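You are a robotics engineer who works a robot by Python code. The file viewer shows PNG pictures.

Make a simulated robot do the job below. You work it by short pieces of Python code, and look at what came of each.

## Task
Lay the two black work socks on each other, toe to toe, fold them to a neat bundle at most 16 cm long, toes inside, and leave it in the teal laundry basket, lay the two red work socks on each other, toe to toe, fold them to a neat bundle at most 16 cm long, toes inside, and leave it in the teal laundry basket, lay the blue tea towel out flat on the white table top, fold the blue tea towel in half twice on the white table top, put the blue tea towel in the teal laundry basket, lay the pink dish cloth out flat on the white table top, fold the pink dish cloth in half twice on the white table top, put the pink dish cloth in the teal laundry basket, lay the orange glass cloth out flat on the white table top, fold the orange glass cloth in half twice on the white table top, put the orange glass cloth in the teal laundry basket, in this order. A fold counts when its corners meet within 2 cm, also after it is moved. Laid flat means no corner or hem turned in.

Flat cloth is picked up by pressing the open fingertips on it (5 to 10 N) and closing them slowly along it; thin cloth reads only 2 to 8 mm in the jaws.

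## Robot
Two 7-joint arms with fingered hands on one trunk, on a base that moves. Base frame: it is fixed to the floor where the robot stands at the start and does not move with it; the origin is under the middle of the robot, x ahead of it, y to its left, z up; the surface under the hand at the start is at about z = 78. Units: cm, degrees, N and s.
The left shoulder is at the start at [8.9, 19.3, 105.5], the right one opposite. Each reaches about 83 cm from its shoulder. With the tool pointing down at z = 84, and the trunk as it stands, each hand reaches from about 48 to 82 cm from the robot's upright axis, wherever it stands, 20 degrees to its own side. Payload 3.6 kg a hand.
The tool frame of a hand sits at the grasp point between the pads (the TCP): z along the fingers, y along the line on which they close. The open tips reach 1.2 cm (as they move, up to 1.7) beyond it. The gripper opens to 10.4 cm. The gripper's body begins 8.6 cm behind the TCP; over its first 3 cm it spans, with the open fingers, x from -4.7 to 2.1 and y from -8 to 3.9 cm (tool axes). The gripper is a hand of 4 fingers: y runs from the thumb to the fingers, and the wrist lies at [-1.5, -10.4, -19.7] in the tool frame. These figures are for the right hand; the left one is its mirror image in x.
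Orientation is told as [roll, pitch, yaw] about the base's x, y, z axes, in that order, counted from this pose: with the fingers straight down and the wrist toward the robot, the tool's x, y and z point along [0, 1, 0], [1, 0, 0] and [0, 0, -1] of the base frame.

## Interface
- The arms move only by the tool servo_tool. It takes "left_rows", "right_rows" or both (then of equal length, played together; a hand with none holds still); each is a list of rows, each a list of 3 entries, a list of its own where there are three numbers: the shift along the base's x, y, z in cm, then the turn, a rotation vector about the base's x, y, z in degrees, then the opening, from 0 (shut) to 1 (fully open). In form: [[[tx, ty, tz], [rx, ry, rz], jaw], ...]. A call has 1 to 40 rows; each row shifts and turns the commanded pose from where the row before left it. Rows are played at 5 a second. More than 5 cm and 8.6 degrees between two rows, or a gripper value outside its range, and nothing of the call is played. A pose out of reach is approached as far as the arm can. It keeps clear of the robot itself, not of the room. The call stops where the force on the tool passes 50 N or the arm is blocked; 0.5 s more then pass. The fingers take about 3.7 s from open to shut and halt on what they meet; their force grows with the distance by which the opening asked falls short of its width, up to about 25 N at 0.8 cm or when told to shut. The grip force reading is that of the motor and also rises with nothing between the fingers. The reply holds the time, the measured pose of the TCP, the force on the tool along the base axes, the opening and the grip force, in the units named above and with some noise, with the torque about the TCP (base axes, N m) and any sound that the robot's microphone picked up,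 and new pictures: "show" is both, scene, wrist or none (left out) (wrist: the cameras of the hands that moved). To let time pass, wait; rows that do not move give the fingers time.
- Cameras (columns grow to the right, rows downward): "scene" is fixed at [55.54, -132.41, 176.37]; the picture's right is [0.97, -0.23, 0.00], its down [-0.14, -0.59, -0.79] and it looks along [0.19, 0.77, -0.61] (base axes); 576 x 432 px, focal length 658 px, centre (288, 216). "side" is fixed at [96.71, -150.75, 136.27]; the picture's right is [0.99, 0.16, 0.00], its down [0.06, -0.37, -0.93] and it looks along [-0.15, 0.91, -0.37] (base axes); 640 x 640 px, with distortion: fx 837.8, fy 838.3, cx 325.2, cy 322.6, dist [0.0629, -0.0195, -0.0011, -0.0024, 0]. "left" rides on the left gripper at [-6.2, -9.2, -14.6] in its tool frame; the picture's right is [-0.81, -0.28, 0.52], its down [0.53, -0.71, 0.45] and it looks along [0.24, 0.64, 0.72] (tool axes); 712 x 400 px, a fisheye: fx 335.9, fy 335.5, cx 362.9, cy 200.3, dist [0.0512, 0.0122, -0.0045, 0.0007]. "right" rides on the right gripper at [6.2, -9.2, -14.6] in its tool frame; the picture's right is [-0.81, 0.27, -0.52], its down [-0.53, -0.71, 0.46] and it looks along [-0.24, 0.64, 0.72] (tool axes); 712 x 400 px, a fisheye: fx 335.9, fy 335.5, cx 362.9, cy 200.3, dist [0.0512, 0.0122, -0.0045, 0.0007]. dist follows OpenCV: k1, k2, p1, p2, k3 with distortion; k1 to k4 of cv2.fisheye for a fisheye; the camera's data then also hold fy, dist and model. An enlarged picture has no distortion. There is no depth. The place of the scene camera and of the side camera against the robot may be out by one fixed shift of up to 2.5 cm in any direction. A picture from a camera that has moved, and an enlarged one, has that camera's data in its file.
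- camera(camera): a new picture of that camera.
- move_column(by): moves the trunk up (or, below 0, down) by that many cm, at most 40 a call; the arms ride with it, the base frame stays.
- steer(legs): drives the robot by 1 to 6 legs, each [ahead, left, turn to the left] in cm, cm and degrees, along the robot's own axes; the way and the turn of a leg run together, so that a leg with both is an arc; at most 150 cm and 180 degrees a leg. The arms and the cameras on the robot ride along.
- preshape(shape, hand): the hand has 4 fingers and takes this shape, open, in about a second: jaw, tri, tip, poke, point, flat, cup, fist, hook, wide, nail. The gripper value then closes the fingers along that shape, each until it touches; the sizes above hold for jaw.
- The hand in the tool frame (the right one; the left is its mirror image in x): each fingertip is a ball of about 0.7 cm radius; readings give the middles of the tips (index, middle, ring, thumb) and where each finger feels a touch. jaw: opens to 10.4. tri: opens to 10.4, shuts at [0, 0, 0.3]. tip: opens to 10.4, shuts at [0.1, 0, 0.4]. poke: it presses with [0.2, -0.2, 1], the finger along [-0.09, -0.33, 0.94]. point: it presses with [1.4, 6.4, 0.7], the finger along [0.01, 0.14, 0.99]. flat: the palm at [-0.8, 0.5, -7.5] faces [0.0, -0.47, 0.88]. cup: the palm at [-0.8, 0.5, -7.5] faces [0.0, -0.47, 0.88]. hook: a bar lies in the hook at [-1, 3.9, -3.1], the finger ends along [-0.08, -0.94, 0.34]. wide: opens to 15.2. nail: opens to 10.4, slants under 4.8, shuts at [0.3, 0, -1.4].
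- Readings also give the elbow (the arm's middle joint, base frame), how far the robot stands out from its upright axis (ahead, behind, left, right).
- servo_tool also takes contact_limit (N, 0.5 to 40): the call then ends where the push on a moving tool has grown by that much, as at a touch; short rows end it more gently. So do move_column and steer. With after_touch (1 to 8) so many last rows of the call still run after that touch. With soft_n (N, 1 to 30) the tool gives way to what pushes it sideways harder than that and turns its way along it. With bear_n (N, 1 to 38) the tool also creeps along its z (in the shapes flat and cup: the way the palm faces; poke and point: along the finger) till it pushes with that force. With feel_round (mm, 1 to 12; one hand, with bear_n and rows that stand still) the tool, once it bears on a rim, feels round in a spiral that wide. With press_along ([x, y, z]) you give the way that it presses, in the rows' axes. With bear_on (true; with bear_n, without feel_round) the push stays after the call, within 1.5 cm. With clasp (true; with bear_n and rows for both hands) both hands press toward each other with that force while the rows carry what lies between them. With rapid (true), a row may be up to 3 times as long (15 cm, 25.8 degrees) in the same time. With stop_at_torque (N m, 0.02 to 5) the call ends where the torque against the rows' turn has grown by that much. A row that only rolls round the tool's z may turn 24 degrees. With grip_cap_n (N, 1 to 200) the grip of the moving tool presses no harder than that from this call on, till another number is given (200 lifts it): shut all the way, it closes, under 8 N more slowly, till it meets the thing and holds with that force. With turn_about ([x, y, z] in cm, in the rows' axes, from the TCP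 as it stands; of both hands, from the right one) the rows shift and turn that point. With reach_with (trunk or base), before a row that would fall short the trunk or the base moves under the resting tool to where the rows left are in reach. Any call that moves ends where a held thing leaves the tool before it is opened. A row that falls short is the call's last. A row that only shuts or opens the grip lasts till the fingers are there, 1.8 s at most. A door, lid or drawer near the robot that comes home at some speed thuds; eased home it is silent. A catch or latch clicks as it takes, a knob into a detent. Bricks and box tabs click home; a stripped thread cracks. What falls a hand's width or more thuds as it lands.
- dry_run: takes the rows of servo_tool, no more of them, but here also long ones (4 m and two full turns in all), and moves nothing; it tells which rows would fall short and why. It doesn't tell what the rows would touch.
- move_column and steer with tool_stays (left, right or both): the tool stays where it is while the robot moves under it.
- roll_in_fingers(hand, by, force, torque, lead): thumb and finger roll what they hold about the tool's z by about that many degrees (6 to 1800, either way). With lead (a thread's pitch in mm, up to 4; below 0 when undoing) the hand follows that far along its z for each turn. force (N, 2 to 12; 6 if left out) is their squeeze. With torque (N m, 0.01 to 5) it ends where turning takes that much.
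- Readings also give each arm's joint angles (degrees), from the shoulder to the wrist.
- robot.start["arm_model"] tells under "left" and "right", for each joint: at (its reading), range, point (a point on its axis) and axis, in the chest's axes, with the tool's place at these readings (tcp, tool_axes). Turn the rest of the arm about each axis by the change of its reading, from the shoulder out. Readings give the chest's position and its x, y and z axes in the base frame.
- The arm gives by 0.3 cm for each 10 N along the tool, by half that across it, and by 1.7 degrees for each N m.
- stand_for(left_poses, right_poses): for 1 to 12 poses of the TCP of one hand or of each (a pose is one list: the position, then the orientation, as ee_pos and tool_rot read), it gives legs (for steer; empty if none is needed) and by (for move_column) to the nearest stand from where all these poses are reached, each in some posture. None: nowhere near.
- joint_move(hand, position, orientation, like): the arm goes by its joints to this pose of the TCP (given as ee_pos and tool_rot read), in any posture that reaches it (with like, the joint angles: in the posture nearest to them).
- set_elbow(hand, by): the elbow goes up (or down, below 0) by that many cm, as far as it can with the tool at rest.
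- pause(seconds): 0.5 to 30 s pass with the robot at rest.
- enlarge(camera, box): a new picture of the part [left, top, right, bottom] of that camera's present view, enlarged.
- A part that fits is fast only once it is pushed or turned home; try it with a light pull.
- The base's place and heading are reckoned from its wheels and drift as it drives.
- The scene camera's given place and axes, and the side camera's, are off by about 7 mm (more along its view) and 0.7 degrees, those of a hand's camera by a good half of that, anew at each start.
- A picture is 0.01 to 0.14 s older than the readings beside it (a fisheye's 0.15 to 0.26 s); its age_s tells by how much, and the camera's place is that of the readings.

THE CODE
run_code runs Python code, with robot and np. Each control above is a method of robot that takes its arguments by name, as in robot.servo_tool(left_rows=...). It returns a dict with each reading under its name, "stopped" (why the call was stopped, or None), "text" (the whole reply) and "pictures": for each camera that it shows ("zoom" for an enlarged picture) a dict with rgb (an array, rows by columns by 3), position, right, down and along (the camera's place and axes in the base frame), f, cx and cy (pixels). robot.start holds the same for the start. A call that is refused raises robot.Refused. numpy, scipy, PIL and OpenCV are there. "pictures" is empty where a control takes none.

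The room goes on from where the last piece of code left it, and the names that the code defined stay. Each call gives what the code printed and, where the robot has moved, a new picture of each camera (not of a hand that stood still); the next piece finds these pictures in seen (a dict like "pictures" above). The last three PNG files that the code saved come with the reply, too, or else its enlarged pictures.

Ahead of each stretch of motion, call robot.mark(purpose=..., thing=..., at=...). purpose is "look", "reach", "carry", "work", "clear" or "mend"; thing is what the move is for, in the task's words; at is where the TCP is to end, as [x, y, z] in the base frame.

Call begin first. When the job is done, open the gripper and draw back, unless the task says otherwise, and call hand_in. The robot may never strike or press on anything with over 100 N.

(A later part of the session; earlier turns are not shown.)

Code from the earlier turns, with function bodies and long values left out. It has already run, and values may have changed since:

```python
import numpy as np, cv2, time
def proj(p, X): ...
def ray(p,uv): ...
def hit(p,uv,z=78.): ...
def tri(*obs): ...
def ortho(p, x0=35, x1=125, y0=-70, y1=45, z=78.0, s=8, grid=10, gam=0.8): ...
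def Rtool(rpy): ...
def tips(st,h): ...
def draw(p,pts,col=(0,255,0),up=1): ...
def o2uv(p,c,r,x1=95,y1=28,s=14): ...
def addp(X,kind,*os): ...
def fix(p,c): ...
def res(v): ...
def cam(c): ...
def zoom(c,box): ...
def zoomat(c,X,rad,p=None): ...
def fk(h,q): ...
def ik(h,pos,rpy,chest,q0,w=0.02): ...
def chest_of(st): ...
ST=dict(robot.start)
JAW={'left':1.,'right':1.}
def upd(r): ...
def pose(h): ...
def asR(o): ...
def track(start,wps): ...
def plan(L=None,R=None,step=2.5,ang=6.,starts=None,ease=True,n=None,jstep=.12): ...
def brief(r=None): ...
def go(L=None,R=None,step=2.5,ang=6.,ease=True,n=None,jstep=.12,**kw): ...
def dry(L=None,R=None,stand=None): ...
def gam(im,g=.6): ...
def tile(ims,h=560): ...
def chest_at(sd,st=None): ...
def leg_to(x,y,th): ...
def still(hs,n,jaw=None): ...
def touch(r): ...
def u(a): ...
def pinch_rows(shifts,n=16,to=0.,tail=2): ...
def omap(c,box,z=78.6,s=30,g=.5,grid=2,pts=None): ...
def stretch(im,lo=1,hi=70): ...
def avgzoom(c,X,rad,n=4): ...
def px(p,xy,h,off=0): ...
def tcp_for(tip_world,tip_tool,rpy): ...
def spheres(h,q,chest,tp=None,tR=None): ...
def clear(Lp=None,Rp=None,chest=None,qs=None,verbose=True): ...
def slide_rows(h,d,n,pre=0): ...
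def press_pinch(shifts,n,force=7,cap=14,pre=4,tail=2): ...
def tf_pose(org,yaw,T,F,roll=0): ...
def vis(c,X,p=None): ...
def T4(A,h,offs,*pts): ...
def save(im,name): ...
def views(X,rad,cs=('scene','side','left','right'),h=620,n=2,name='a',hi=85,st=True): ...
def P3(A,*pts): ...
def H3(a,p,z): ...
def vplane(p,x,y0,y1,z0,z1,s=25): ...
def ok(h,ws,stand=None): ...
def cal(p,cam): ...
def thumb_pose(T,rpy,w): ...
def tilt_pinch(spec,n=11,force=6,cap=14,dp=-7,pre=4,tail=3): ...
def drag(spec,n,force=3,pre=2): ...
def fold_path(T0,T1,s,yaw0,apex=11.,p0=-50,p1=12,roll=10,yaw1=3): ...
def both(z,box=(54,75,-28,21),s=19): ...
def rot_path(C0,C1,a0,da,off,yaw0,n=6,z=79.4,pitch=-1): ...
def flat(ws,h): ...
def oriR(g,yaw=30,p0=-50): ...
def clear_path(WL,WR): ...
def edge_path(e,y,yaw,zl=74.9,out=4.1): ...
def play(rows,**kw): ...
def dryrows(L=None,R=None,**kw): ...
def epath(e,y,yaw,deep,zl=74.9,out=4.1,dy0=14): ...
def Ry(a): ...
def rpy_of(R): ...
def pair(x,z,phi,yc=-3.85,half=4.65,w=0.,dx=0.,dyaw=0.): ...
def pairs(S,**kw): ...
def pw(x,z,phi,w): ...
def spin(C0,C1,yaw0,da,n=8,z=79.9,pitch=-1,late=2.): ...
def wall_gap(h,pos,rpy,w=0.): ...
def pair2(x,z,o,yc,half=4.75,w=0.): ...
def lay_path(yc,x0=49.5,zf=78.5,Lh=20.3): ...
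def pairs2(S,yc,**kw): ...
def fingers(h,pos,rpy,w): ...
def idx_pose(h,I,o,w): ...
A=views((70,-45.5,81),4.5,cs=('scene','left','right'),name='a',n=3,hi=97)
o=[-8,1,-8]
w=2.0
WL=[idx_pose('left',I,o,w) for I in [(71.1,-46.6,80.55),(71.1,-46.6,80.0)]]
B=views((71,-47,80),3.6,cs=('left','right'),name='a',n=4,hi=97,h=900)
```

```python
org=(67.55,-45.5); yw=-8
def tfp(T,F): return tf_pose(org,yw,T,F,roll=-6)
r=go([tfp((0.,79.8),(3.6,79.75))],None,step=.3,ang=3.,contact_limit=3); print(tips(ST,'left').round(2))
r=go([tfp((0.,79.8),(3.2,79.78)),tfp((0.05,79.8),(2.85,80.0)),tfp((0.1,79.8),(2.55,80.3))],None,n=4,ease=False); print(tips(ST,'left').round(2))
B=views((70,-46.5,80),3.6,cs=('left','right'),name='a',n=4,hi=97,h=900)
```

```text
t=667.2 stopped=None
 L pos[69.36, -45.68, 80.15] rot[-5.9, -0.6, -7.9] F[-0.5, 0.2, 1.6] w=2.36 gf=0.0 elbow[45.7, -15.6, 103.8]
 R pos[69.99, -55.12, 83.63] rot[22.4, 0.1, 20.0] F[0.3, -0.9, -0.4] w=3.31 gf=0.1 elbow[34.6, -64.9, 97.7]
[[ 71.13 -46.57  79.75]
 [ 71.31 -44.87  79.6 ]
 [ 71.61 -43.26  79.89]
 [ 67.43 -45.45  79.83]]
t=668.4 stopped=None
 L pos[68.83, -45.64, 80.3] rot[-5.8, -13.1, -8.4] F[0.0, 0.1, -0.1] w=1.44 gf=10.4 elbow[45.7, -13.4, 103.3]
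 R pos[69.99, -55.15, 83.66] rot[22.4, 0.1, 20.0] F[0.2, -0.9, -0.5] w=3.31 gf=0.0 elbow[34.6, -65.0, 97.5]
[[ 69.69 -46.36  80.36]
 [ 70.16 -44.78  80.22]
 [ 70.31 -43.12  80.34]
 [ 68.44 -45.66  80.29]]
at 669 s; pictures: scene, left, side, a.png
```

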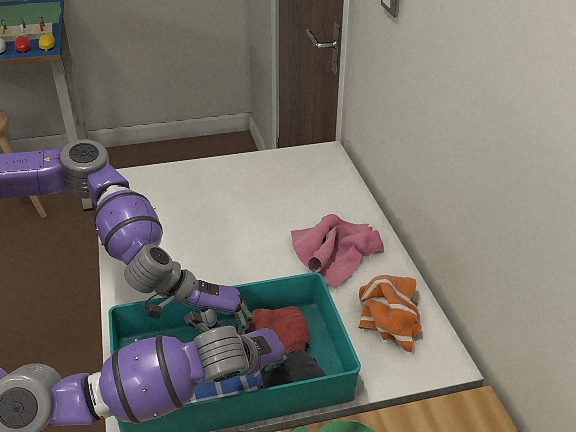

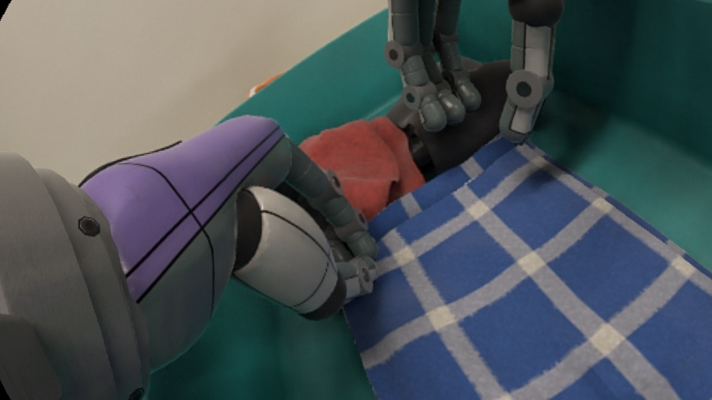

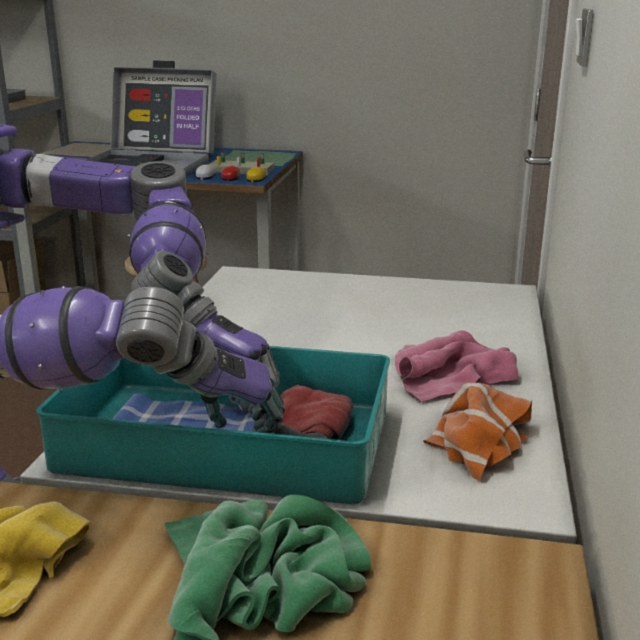

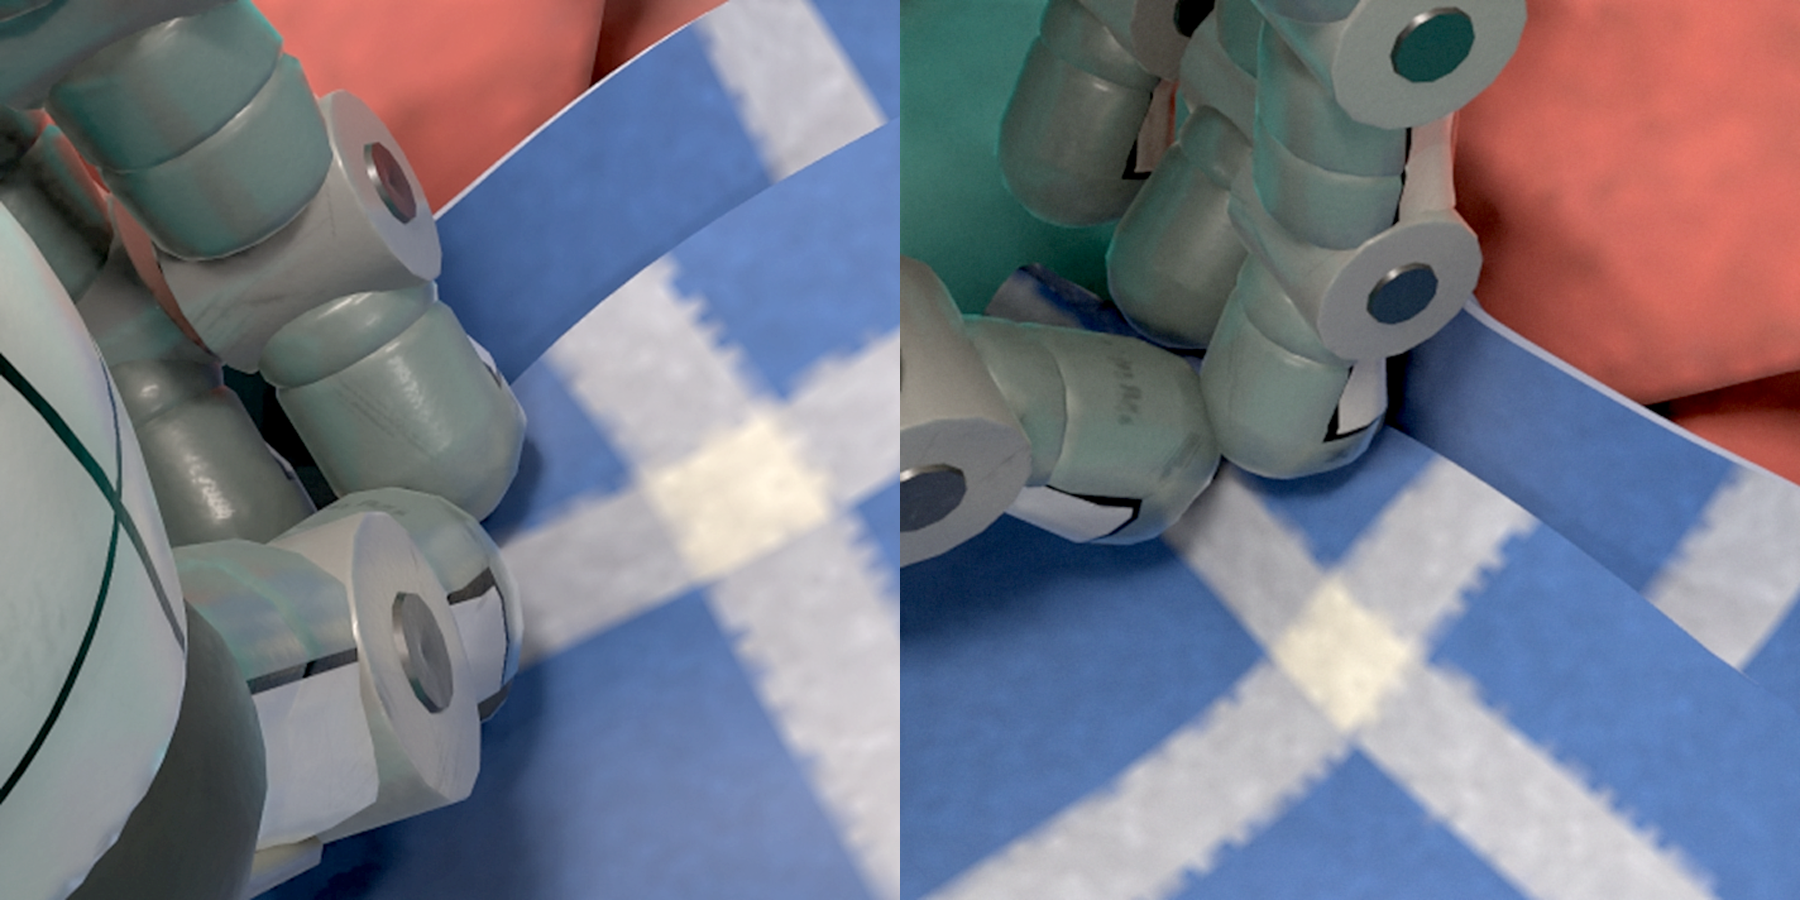

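```python
brief(); print(JAW, ST['left_fingertips']); touch(ST)
A=views((69.5,-44.5,80),3.2,cs=('scene','right'),name='a',n=5,hi=93,h=800)
save(both(79.3,box=(48,76,-62,-40),s=36),'c')
A2=views((55,-48,80),9,cs=('side',),name='b',n=3,hi=90)
```

```text
t=668.4 stopped=None
 L pos[68.83, -45.64, 80.3] rot[-5.8, -13.1, -8.4] F[0.0, 0.1, -0.1] w=1.44 gf=10.4 elbow[45.7, -13.4, 103.3]
 R pos[69.99, -55.15, 83.66] rot[22.4, 0.1, 20.0] F[0.2, -0.9, -0.5] w=3.31 gf=0.0 elbow[34.6, -65.0, 97.5]
{'left': 0.11, 'right': 0.325} [[-0.57, 0.94, 0.22], [1.07, 1.14, 0.24], [2.72, 1.08, -0.07], [-0.08, -0.38, -0.07]]
   left_fingertips: [[-0.65, 5.79, 0.26], [1.11, 5.95, 0.43], [2.77, 6.01, -0.12], [-0.02, -5.9, 0.21]]
   right_fingertips: [[0.61, 5.81, 0.26], [-1.1, 5.9, 0.4], [-2.8, 5.87, -0.07], [0.06, -5.9, 0.17]]
at 669 s; pictures: a.png, c.png, b.png
```

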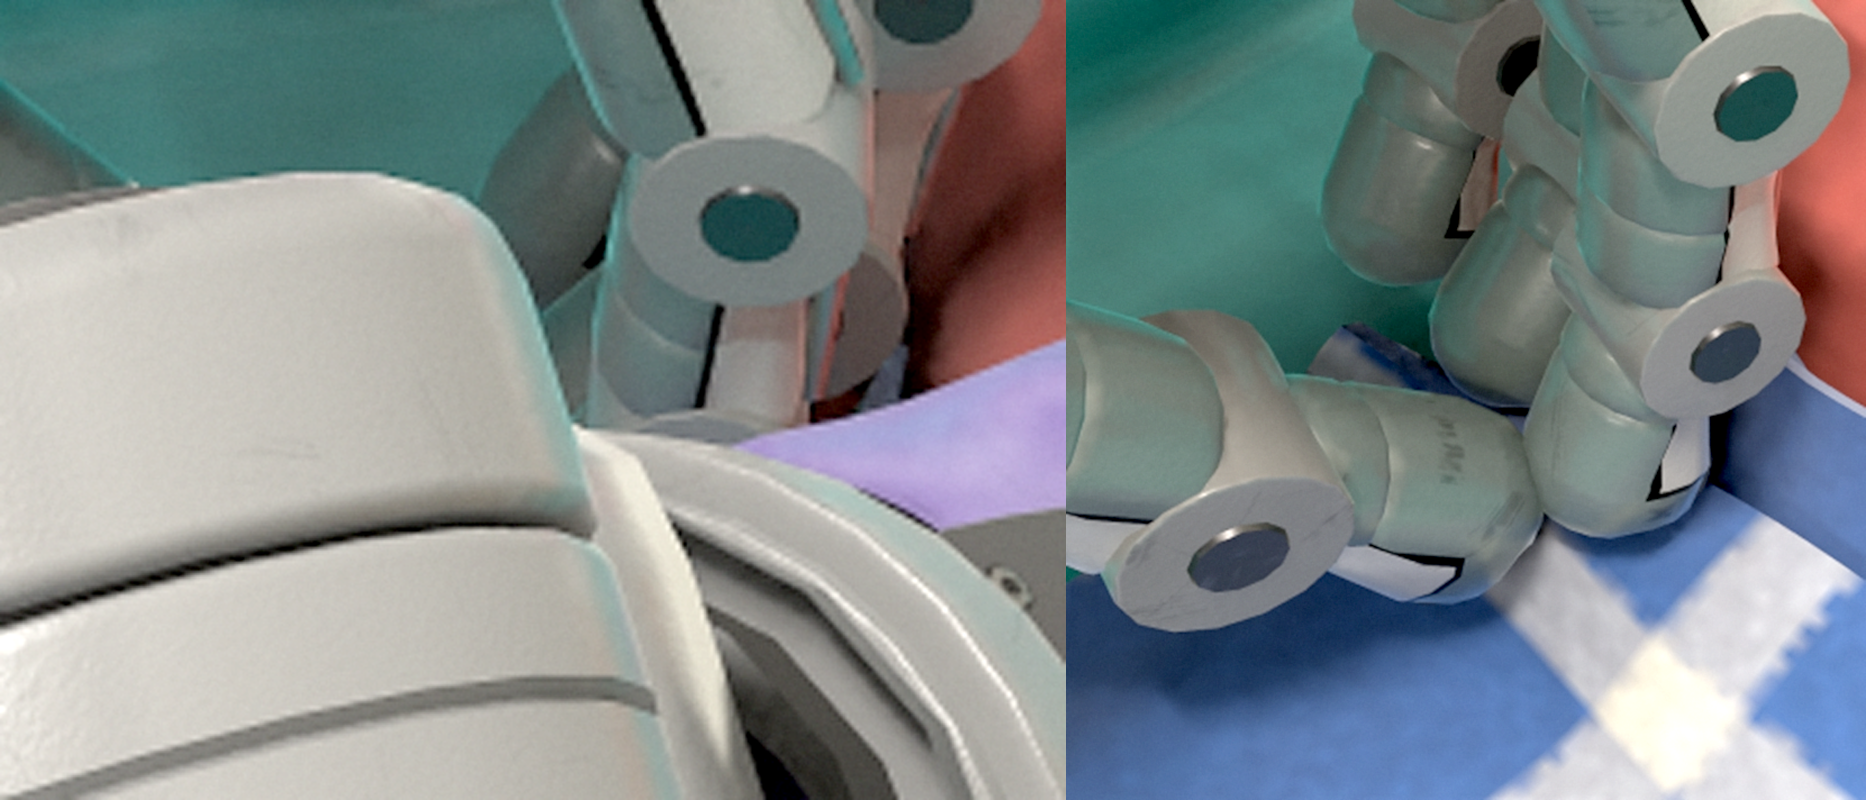

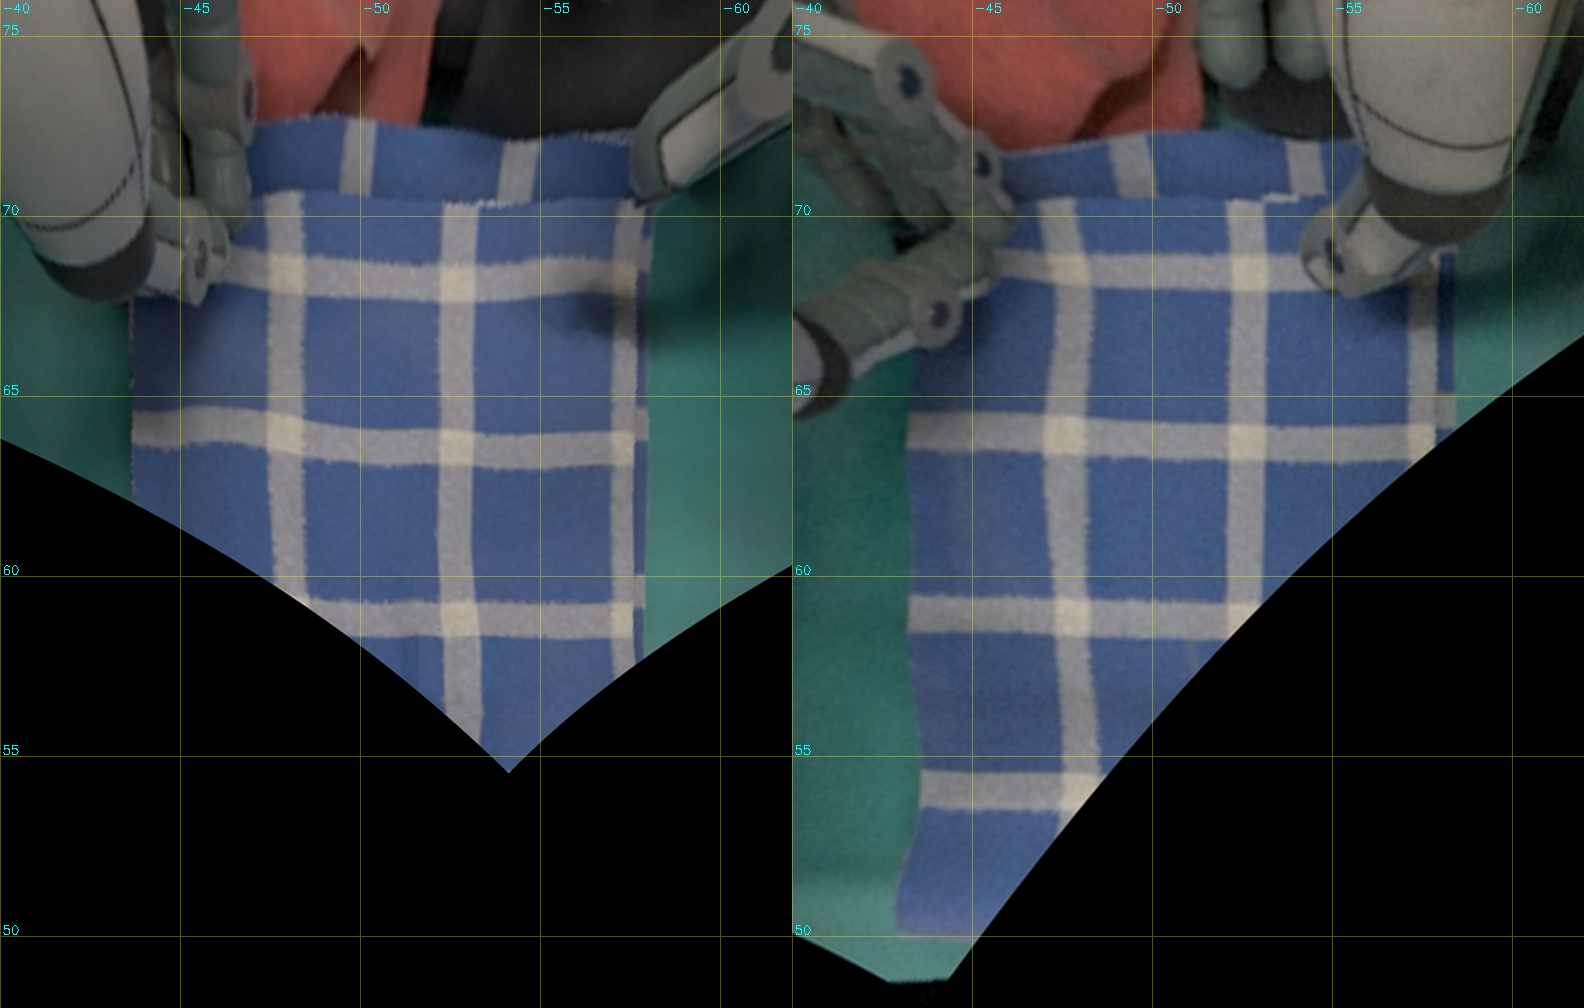

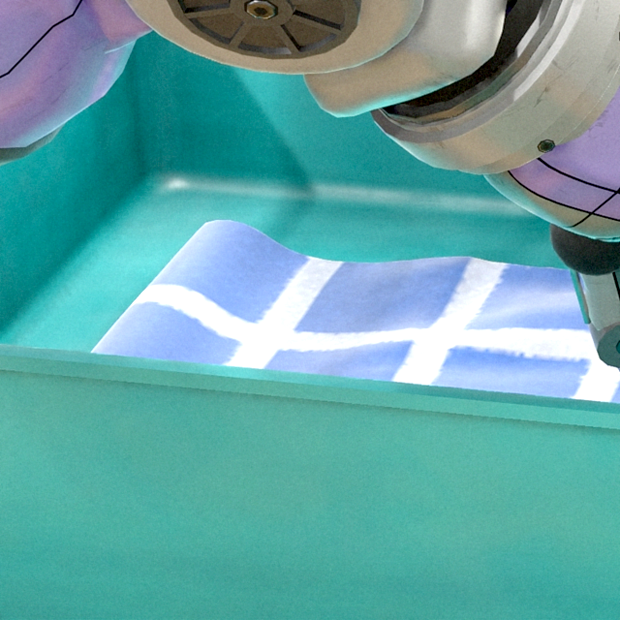

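```python
org=(66.2,-48.6); yw=-10
def tfp(T,F,roll=-3): return tf_pose(org,yw,T,F,roll=roll)
WL=[tf_pose((68.0,-45.6),-8,(0,81.0),(2.8,81.3),roll=-6),tfp((0,80.9),(3.6,81.0))]
WR=[((69.8,-55.3,86.),[22,0,20],None),((69.,-55.6,90.),[18,-3,20],None)]
clear_path(WL,WR); print([wall_gap('right',p[0],p[1],3.3) for p in WR]); print(dryrows(WL,WR,step=1.))
p=tfp((0,79.7),(3.6,79.7)); clear((p[0],p[1]),(WR[-1][0],WR[-1][1])); print(fingers('left',p[0],p[1],2.25))
robot.mark(purpose='mend',thing='blue tea towel',at=[68,-49,80.1])
r=go(WL,WR,step=1.,ang=4.)
A=views((70.3,-45,80),4,cs=('scene','left','right'),name='a',n=4,hi=95)
```

```text
(5.4, 'fingers', 'fingers') (2.9, 'knuckle', 'fingers') 
[(4.3, 'thumbbase', 'y0'), (5.5, 'ringtip', 'y0')]
N=8 every row is in reach
gap (3.2, 'knuckle', 'fingers') lowest (84.2, 'left', 'knuckle') err 0.0 0.0
[[ 69.7 -49.8  79.7]
 [ 70.  -48.2  79.6]
 [ 70.3 -46.5  79.9]
 [ 66.1 -48.6  79.7]
 [ 72.1 -46.3  83.4]]
t=670.8 stopped=None
 L pos[67.85, -48.91, 81.29] rot[-3.1, -3.2, -9.5] F[-0.1, 0.2, 0.0] w=2.12 gf=0.0 elbow[45.7, -18.2, 104.8]
 R pos[69.0, -55.61, 89.96] rot[17.7, -3.1, 20.0] F[0.3, -1.0, -0.5] w=3.31 gf=0.1 elbow[33.5, -67.5, 98.1]
at 671 s; pictures: scene, right, left, side, a.png
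```

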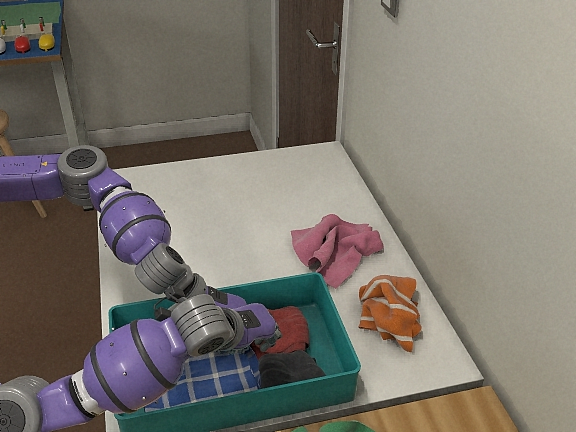

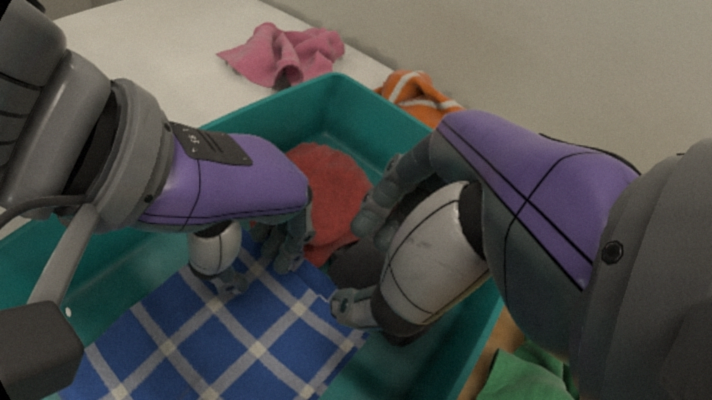

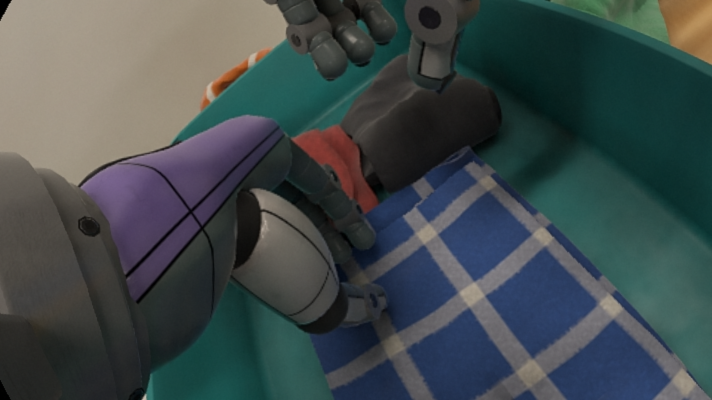

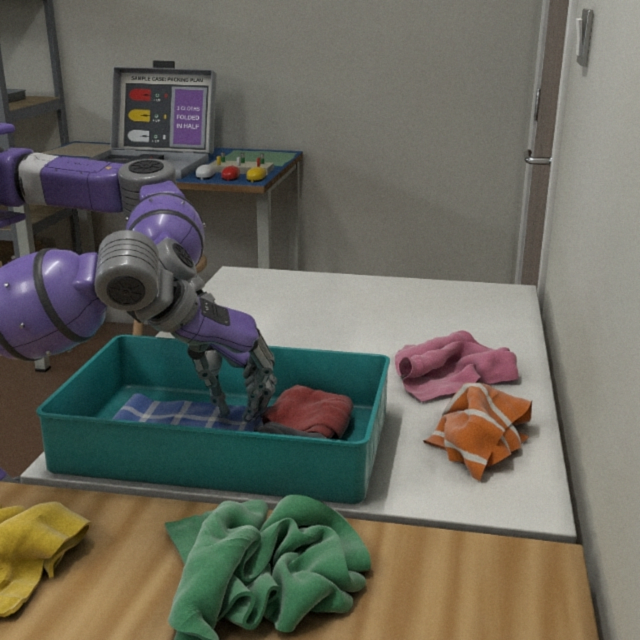

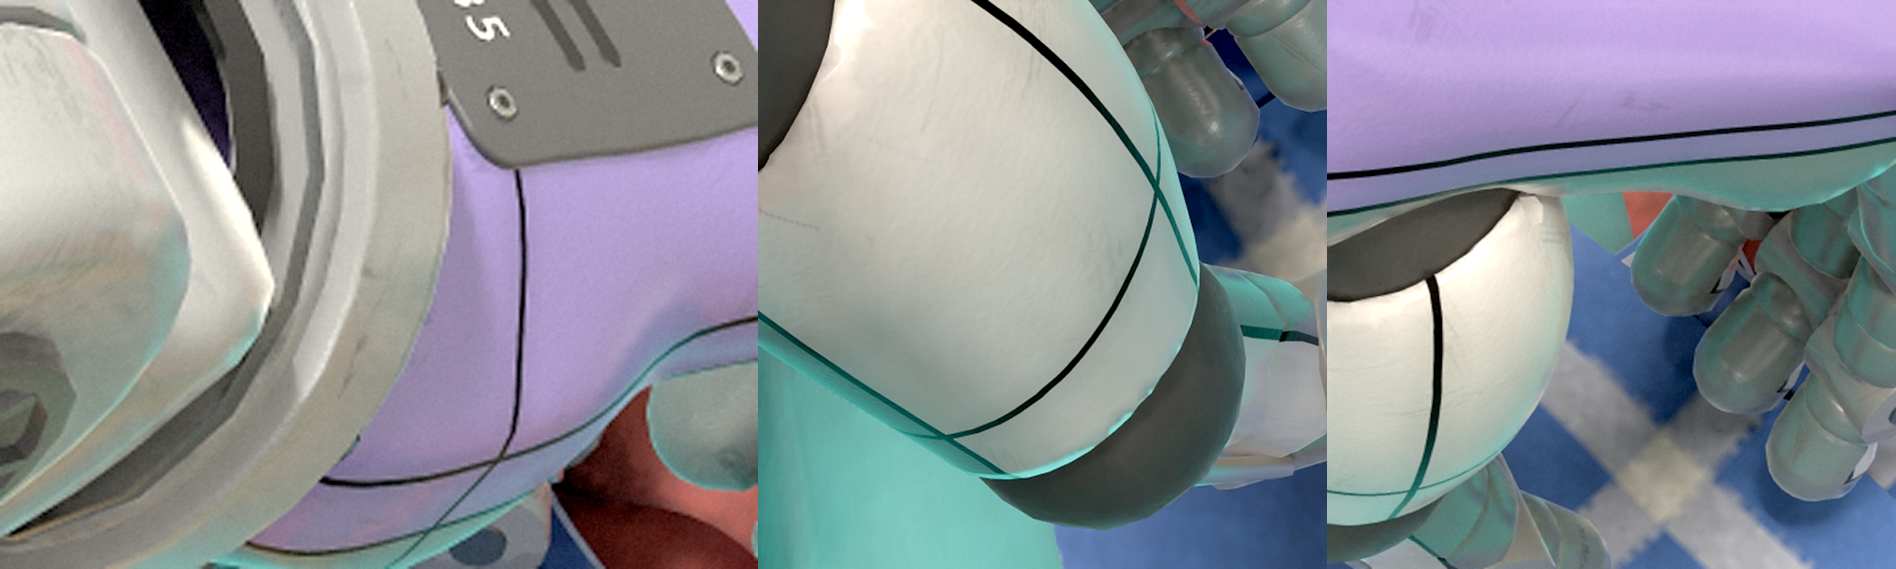

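```python
b0=both(79.3,box=(56,76,-62,-40),s=36)
org=(65.7,-48.6)
r=go([tfp((0,79.85),(3.7,79.85))],None,step=.6,ang=3.)
r=play(still(['left'],4),bear_n=4); brief(); print(tips(ST,'left').round(2)); touch(r)
n=7; d=u(-10)*1.15
r=play(pinch_rows({'left':d},n=n,tail=2),bear_n=4,grip_cap_n=8); brief(); print(tips(ST,'left').round(2)); touch(r)
b1=both(79.3,box=(56,76,-62,-40),s=36); save(np.vstack([b0,b1]),'c')
B=views((68.5,-49,80),4.5,cs=('side','left','right'),name='a',n=3,hi=95)
```

```text
t=671.6 stopped=None
 L pos[67.6, -48.89, 80.23] rot[-3.0, -1.3, -10.2] F[-0.1, 0.0, 0.2] w=2.23 gf=0.0 elbow[45.6, -18.4, 104.3]
 R pos[68.99, -55.6, 90.0] rot[17.7, -3.1, 20.0] F[0.3, -0.9, -0.3] w=3.31 gf=0.0 elbow[33.5, -67.5, 98.1]
t=672.6 stopped=None
 L pos[67.63, -48.94, 79.96] rot[-3.0, -1.4, -10.1] F[-0.2, 0.7, 3.2] w=2.27 gf=0.0 elbow[45.6, -18.5, 104.1]
 R pos[68.97, -55.59, 90.0] rot[17.7, -3.1, 20.0] F[0.3, -0.7, -0.3] w=3.31 gf=0.1 elbow[33.5, -67.5, 98.1]
[[ 69.38 -49.9   79.57]
 [ 69.74 -48.2   79.52]
 [ 69.98 -46.64  79.84]
 [ 65.84 -48.53  79.68]]
   left_fingertips: [[-0.61, 1.88, 0.47], [1.12, 1.94, 0.43], [2.68, 1.91, 0.03], [0.1, -1.84, 0.23]]
   right_fingertips: [[0.6, 2.38, 0.44], [-1.11, 2.44, 0.42], [-2.86, 2.37, -0.04], [0.0, -2.46, 0.32]]
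t=674.9 stopped=None
 L pos[68.67, -49.17, 79.77] rot[-2.9, -1.3, -10.2] F[-0.3, 0.0, 4.1] w=0.86 gf=8.6 elbow[45.5, -19.3, 103.8]
 R pos[68.97, -55.6, 90.01] rot[17.7, -3.1, 20.0] F[0.2, -1.0, -0.2] w=3.31 gf=0.1 elbow[33.5, -67.5, 98.1]
[[ 69.29 -49.92  79.59]
 [ 69.71 -48.24  79.46]
 [ 69.73 -46.68  79.68]
 [ 68.24 -49.1   79.69]]
   left_fingertips: [[-0.62, 0.74, 0.23], [1.11, 0.85, 0.27], [2.64, 0.6, -0.03], [0.0, -0.44, 0.07]]
   right_fingertips: [[0.6, 2.38, 0.44], [-1.11, 2.44, 0.42], [-2.86, 2.37, -0.04], [0.0, -2.46, 0.32]]
at 675 s; pictures: scene, left, side, c.png, a.png
```

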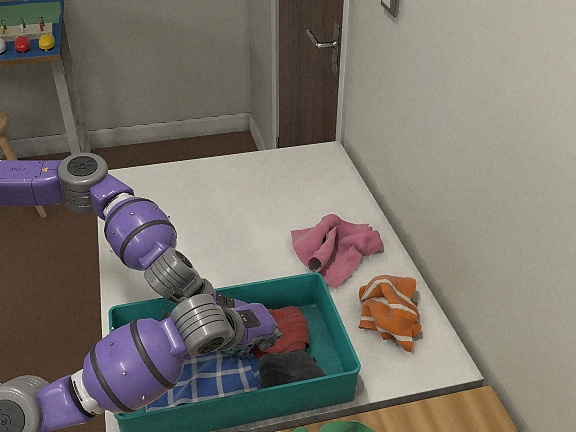

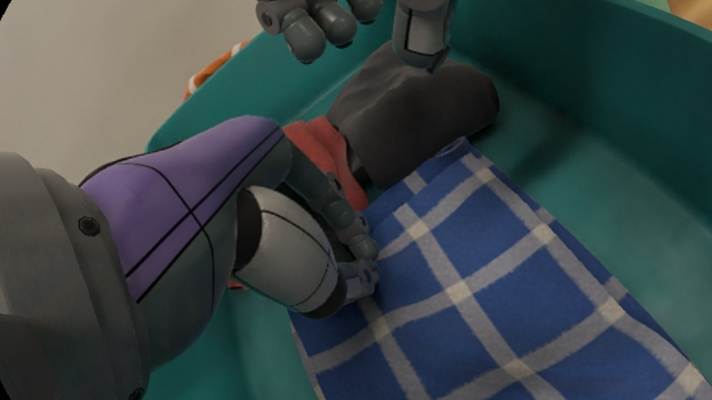

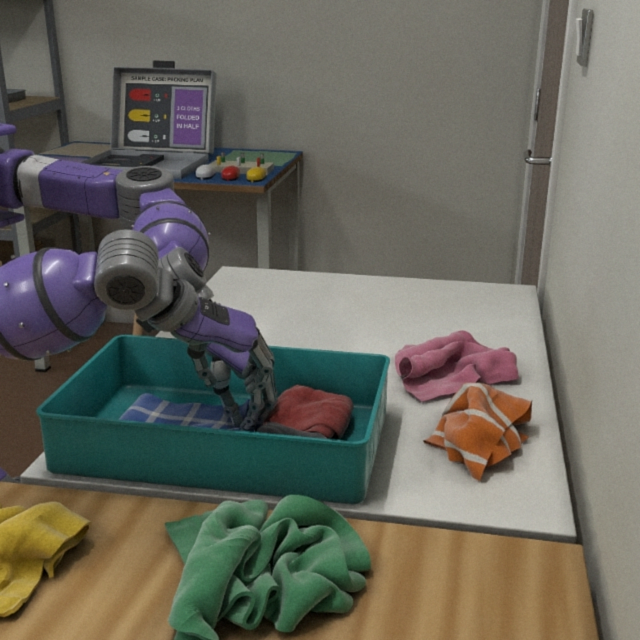

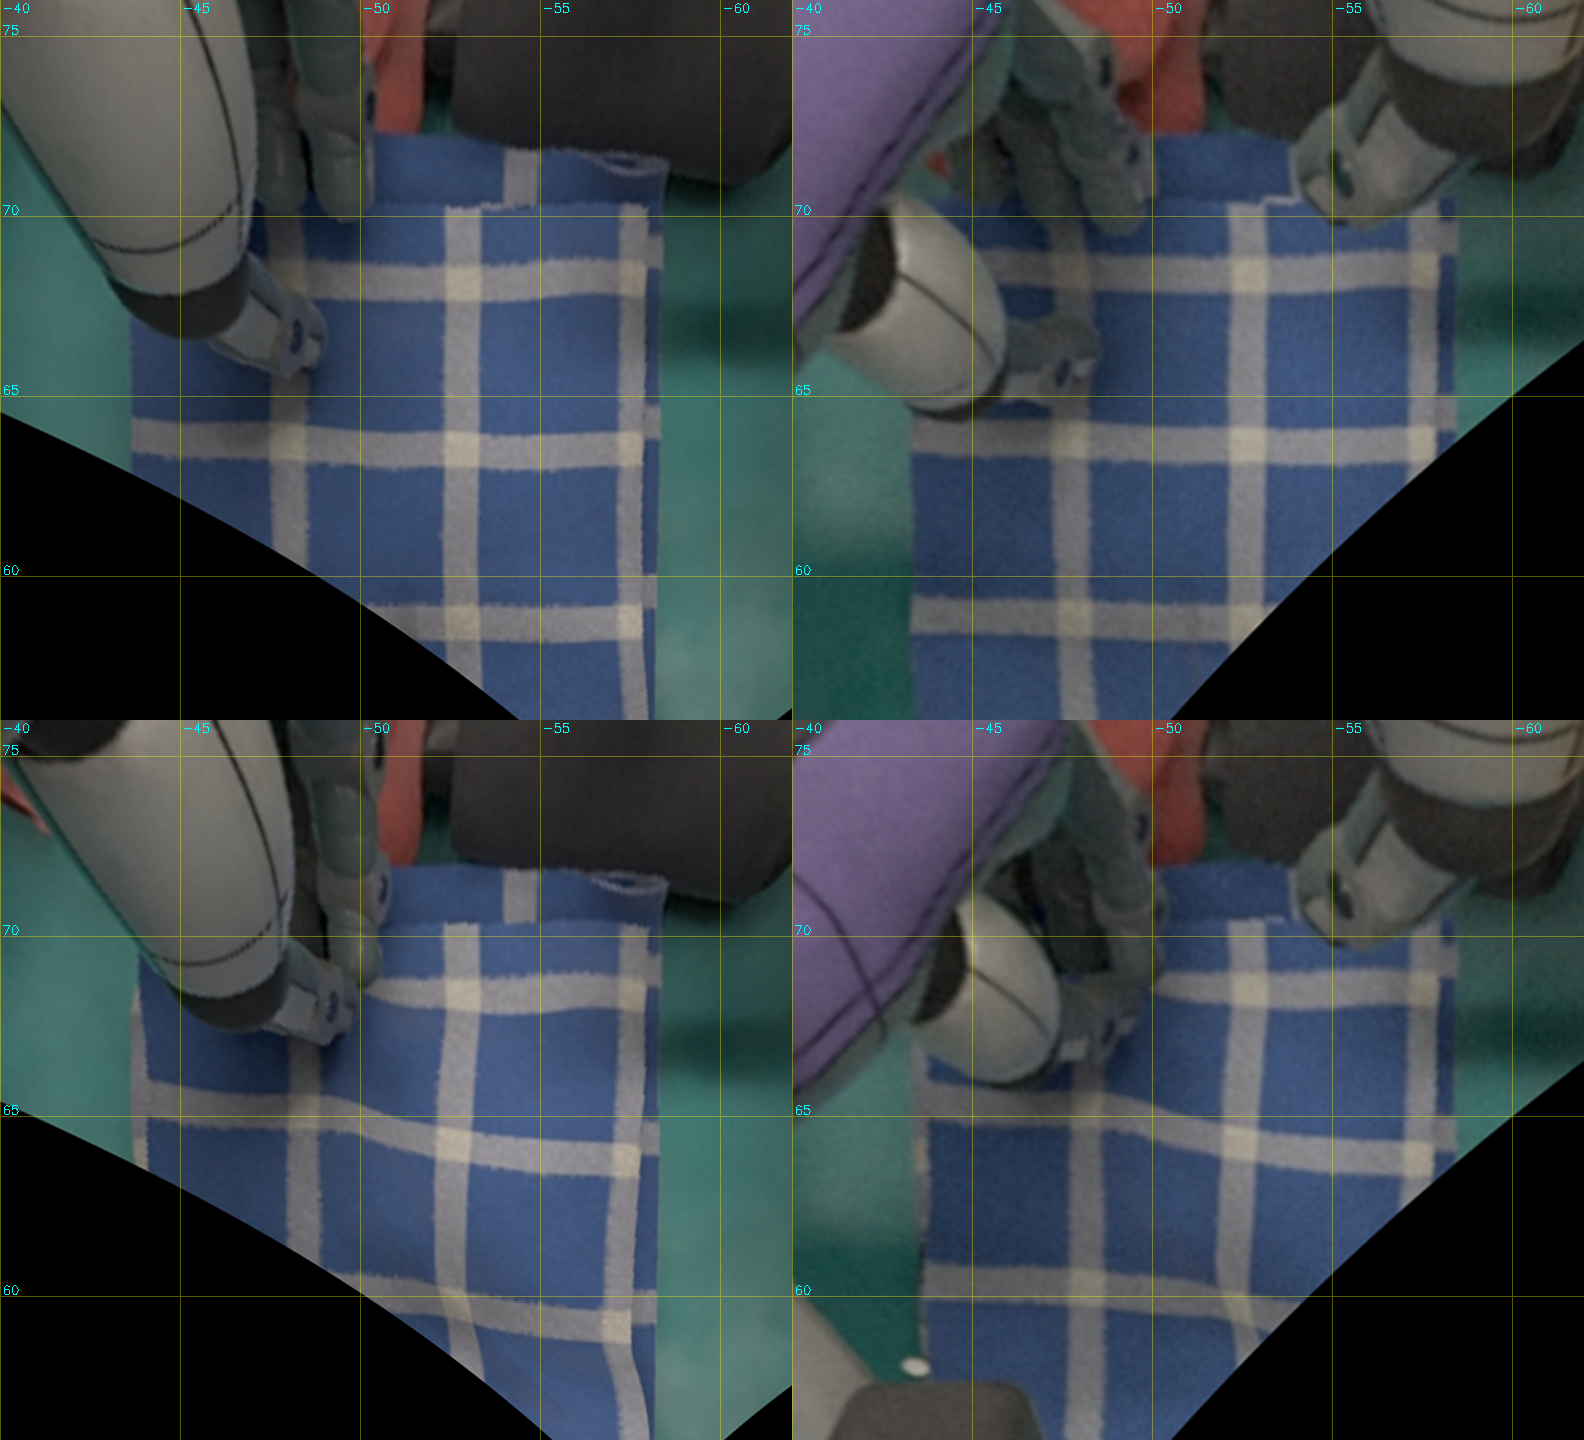

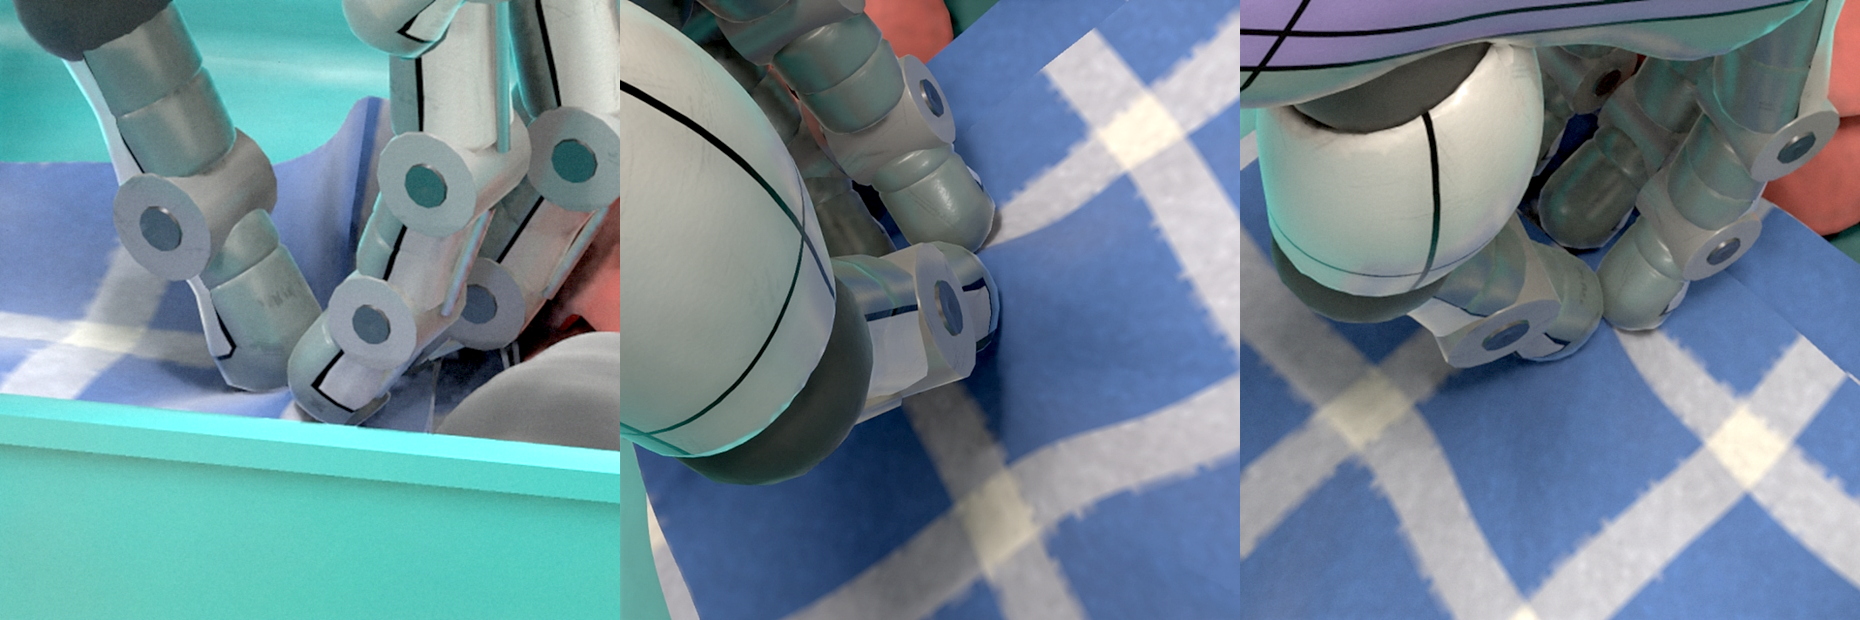

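```python
A2=views((55,-48,80),9,cs=('side','scene'),name='b',n=3,hi=90)
A=views((68.5,-45,80.5),3,cs=('side',),name='a',n=5,hi=90,h=800)
save(omap('scene',(45,75,-63,-39),z=79.3,s=30,g=.7),'c')
```

```text
at 675 s; pictures: b.png, a.png, c.png
```

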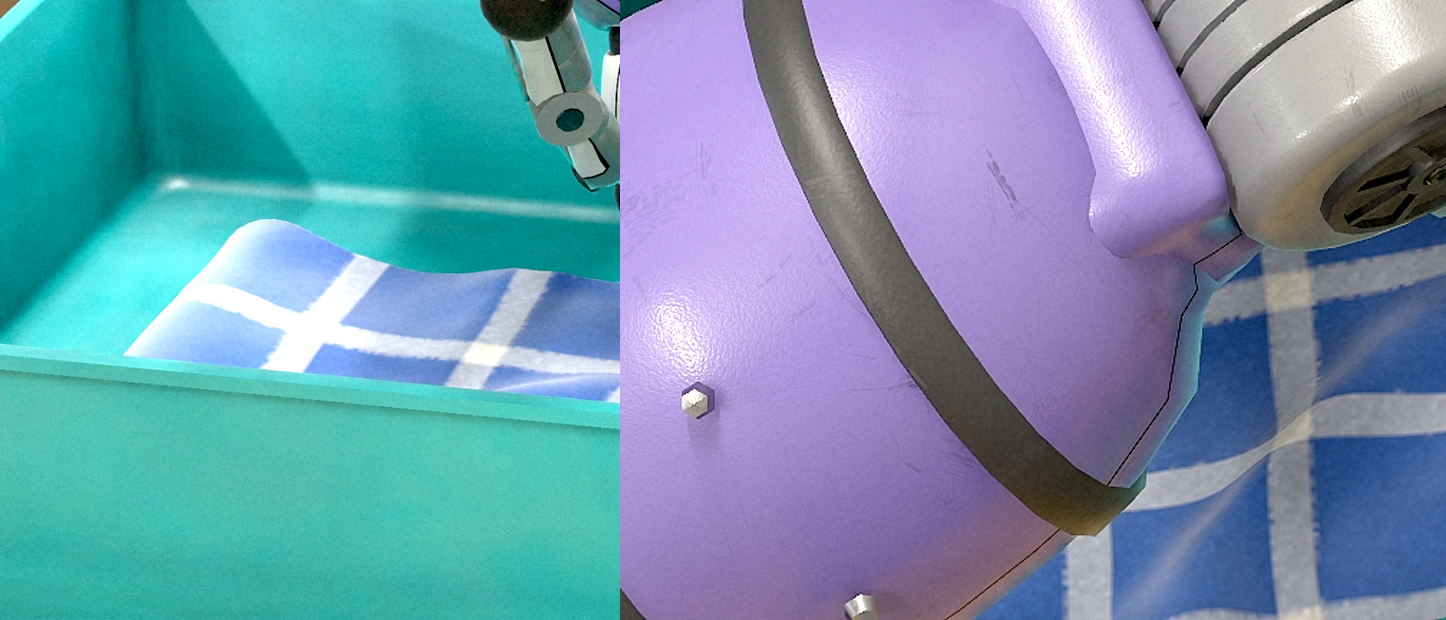

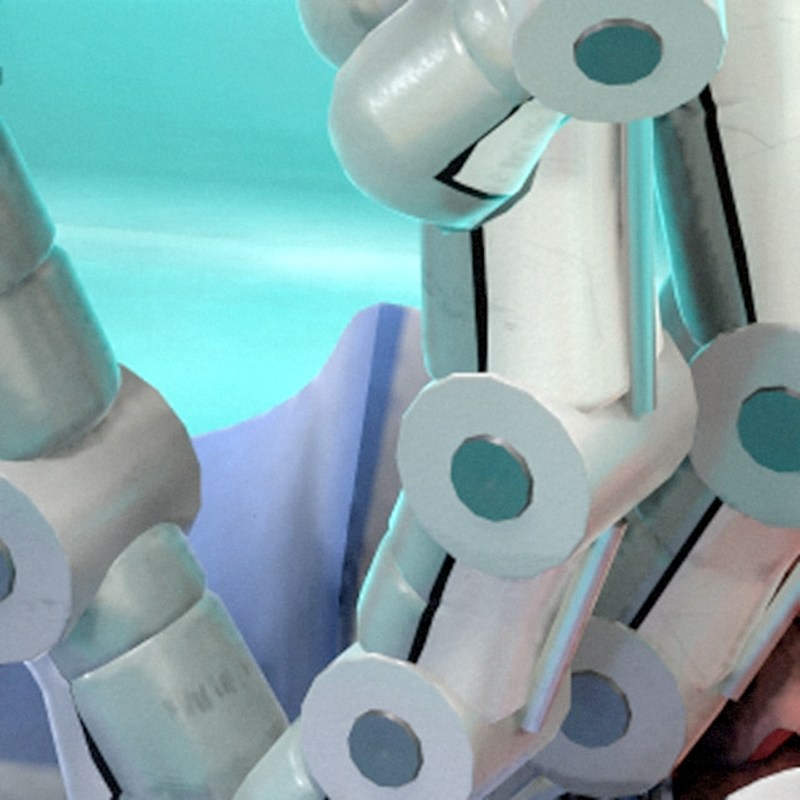

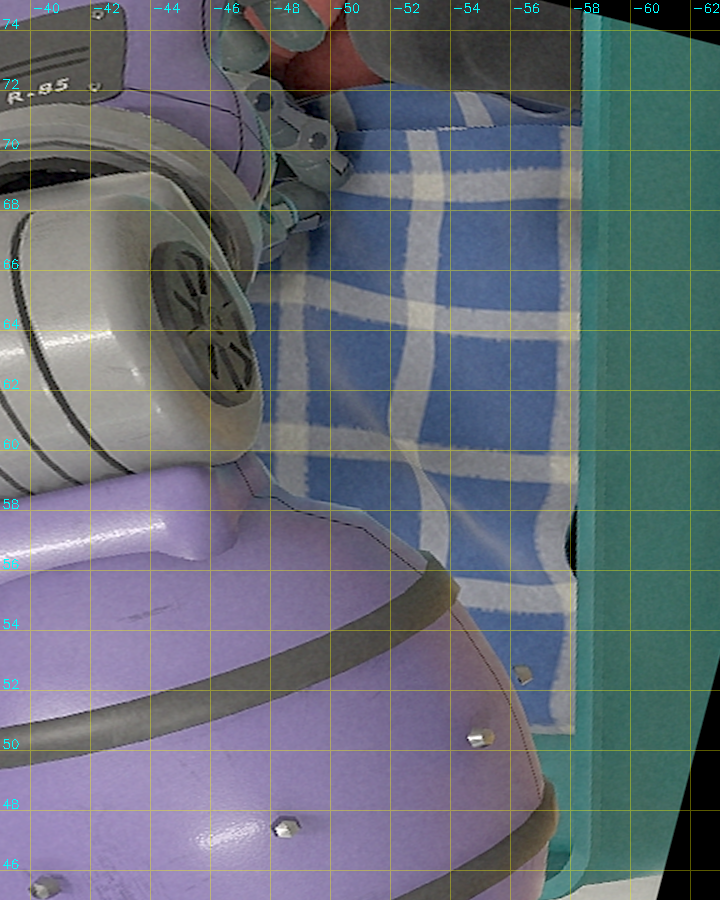

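```python
r=go([((68.7,-49.2,80.7),None,None),((69.2,-49.4,81.4),None,None)],None,step=.4); touch(r)
b2=both(79.3,box=(56,76,-62,-40),s=36); save(b2,'c')
B=views((68.5,-49,80),6,cs=('side','left','right'),name='a',n=3,hi=95)
A2=views((55,-48,80),9,cs=('side','scene'),name='b',n=3,hi=90)
```

```text
t=676.5 stopped=stopped in row 6 (left hand): the held thing left the tool; the commanded pose is now the measured one
 L pos[69.05, -49.29, 81.13] rot[-3.0, -1.2, -10.2] F[-0.1, 0.4, -0.3] w=0.14 gf=0.1 elbow[45.5, -19.4, 104.4]
 R pos[68.99, -55.6, 90.0] rot[17.7, -3.1, 20.0] F[0.2, -0.9, -0.1] w=3.31 gf=0.1 elbow[33.5, -67.5, 98.1]
   left_fingertips: [[-0.64, 0.83, 0.41], [1.1, 0.75, 0.41], [2.68, 0.4, -0.03], [-0.04, -0.48, 0.14]]
   right_fingertips: [[0.6, 2.38, 0.44], [-1.11, 2.44, 0.42], [-2.86, 2.37, -0.04], [0.0, -2.46, 0.32]]
   stopped in row 6 (left hand): the held thing left the tool; the commanded pose is now the measured one
at 676 s; pictures: scene, left, side, c.png, a.png, b.png
```

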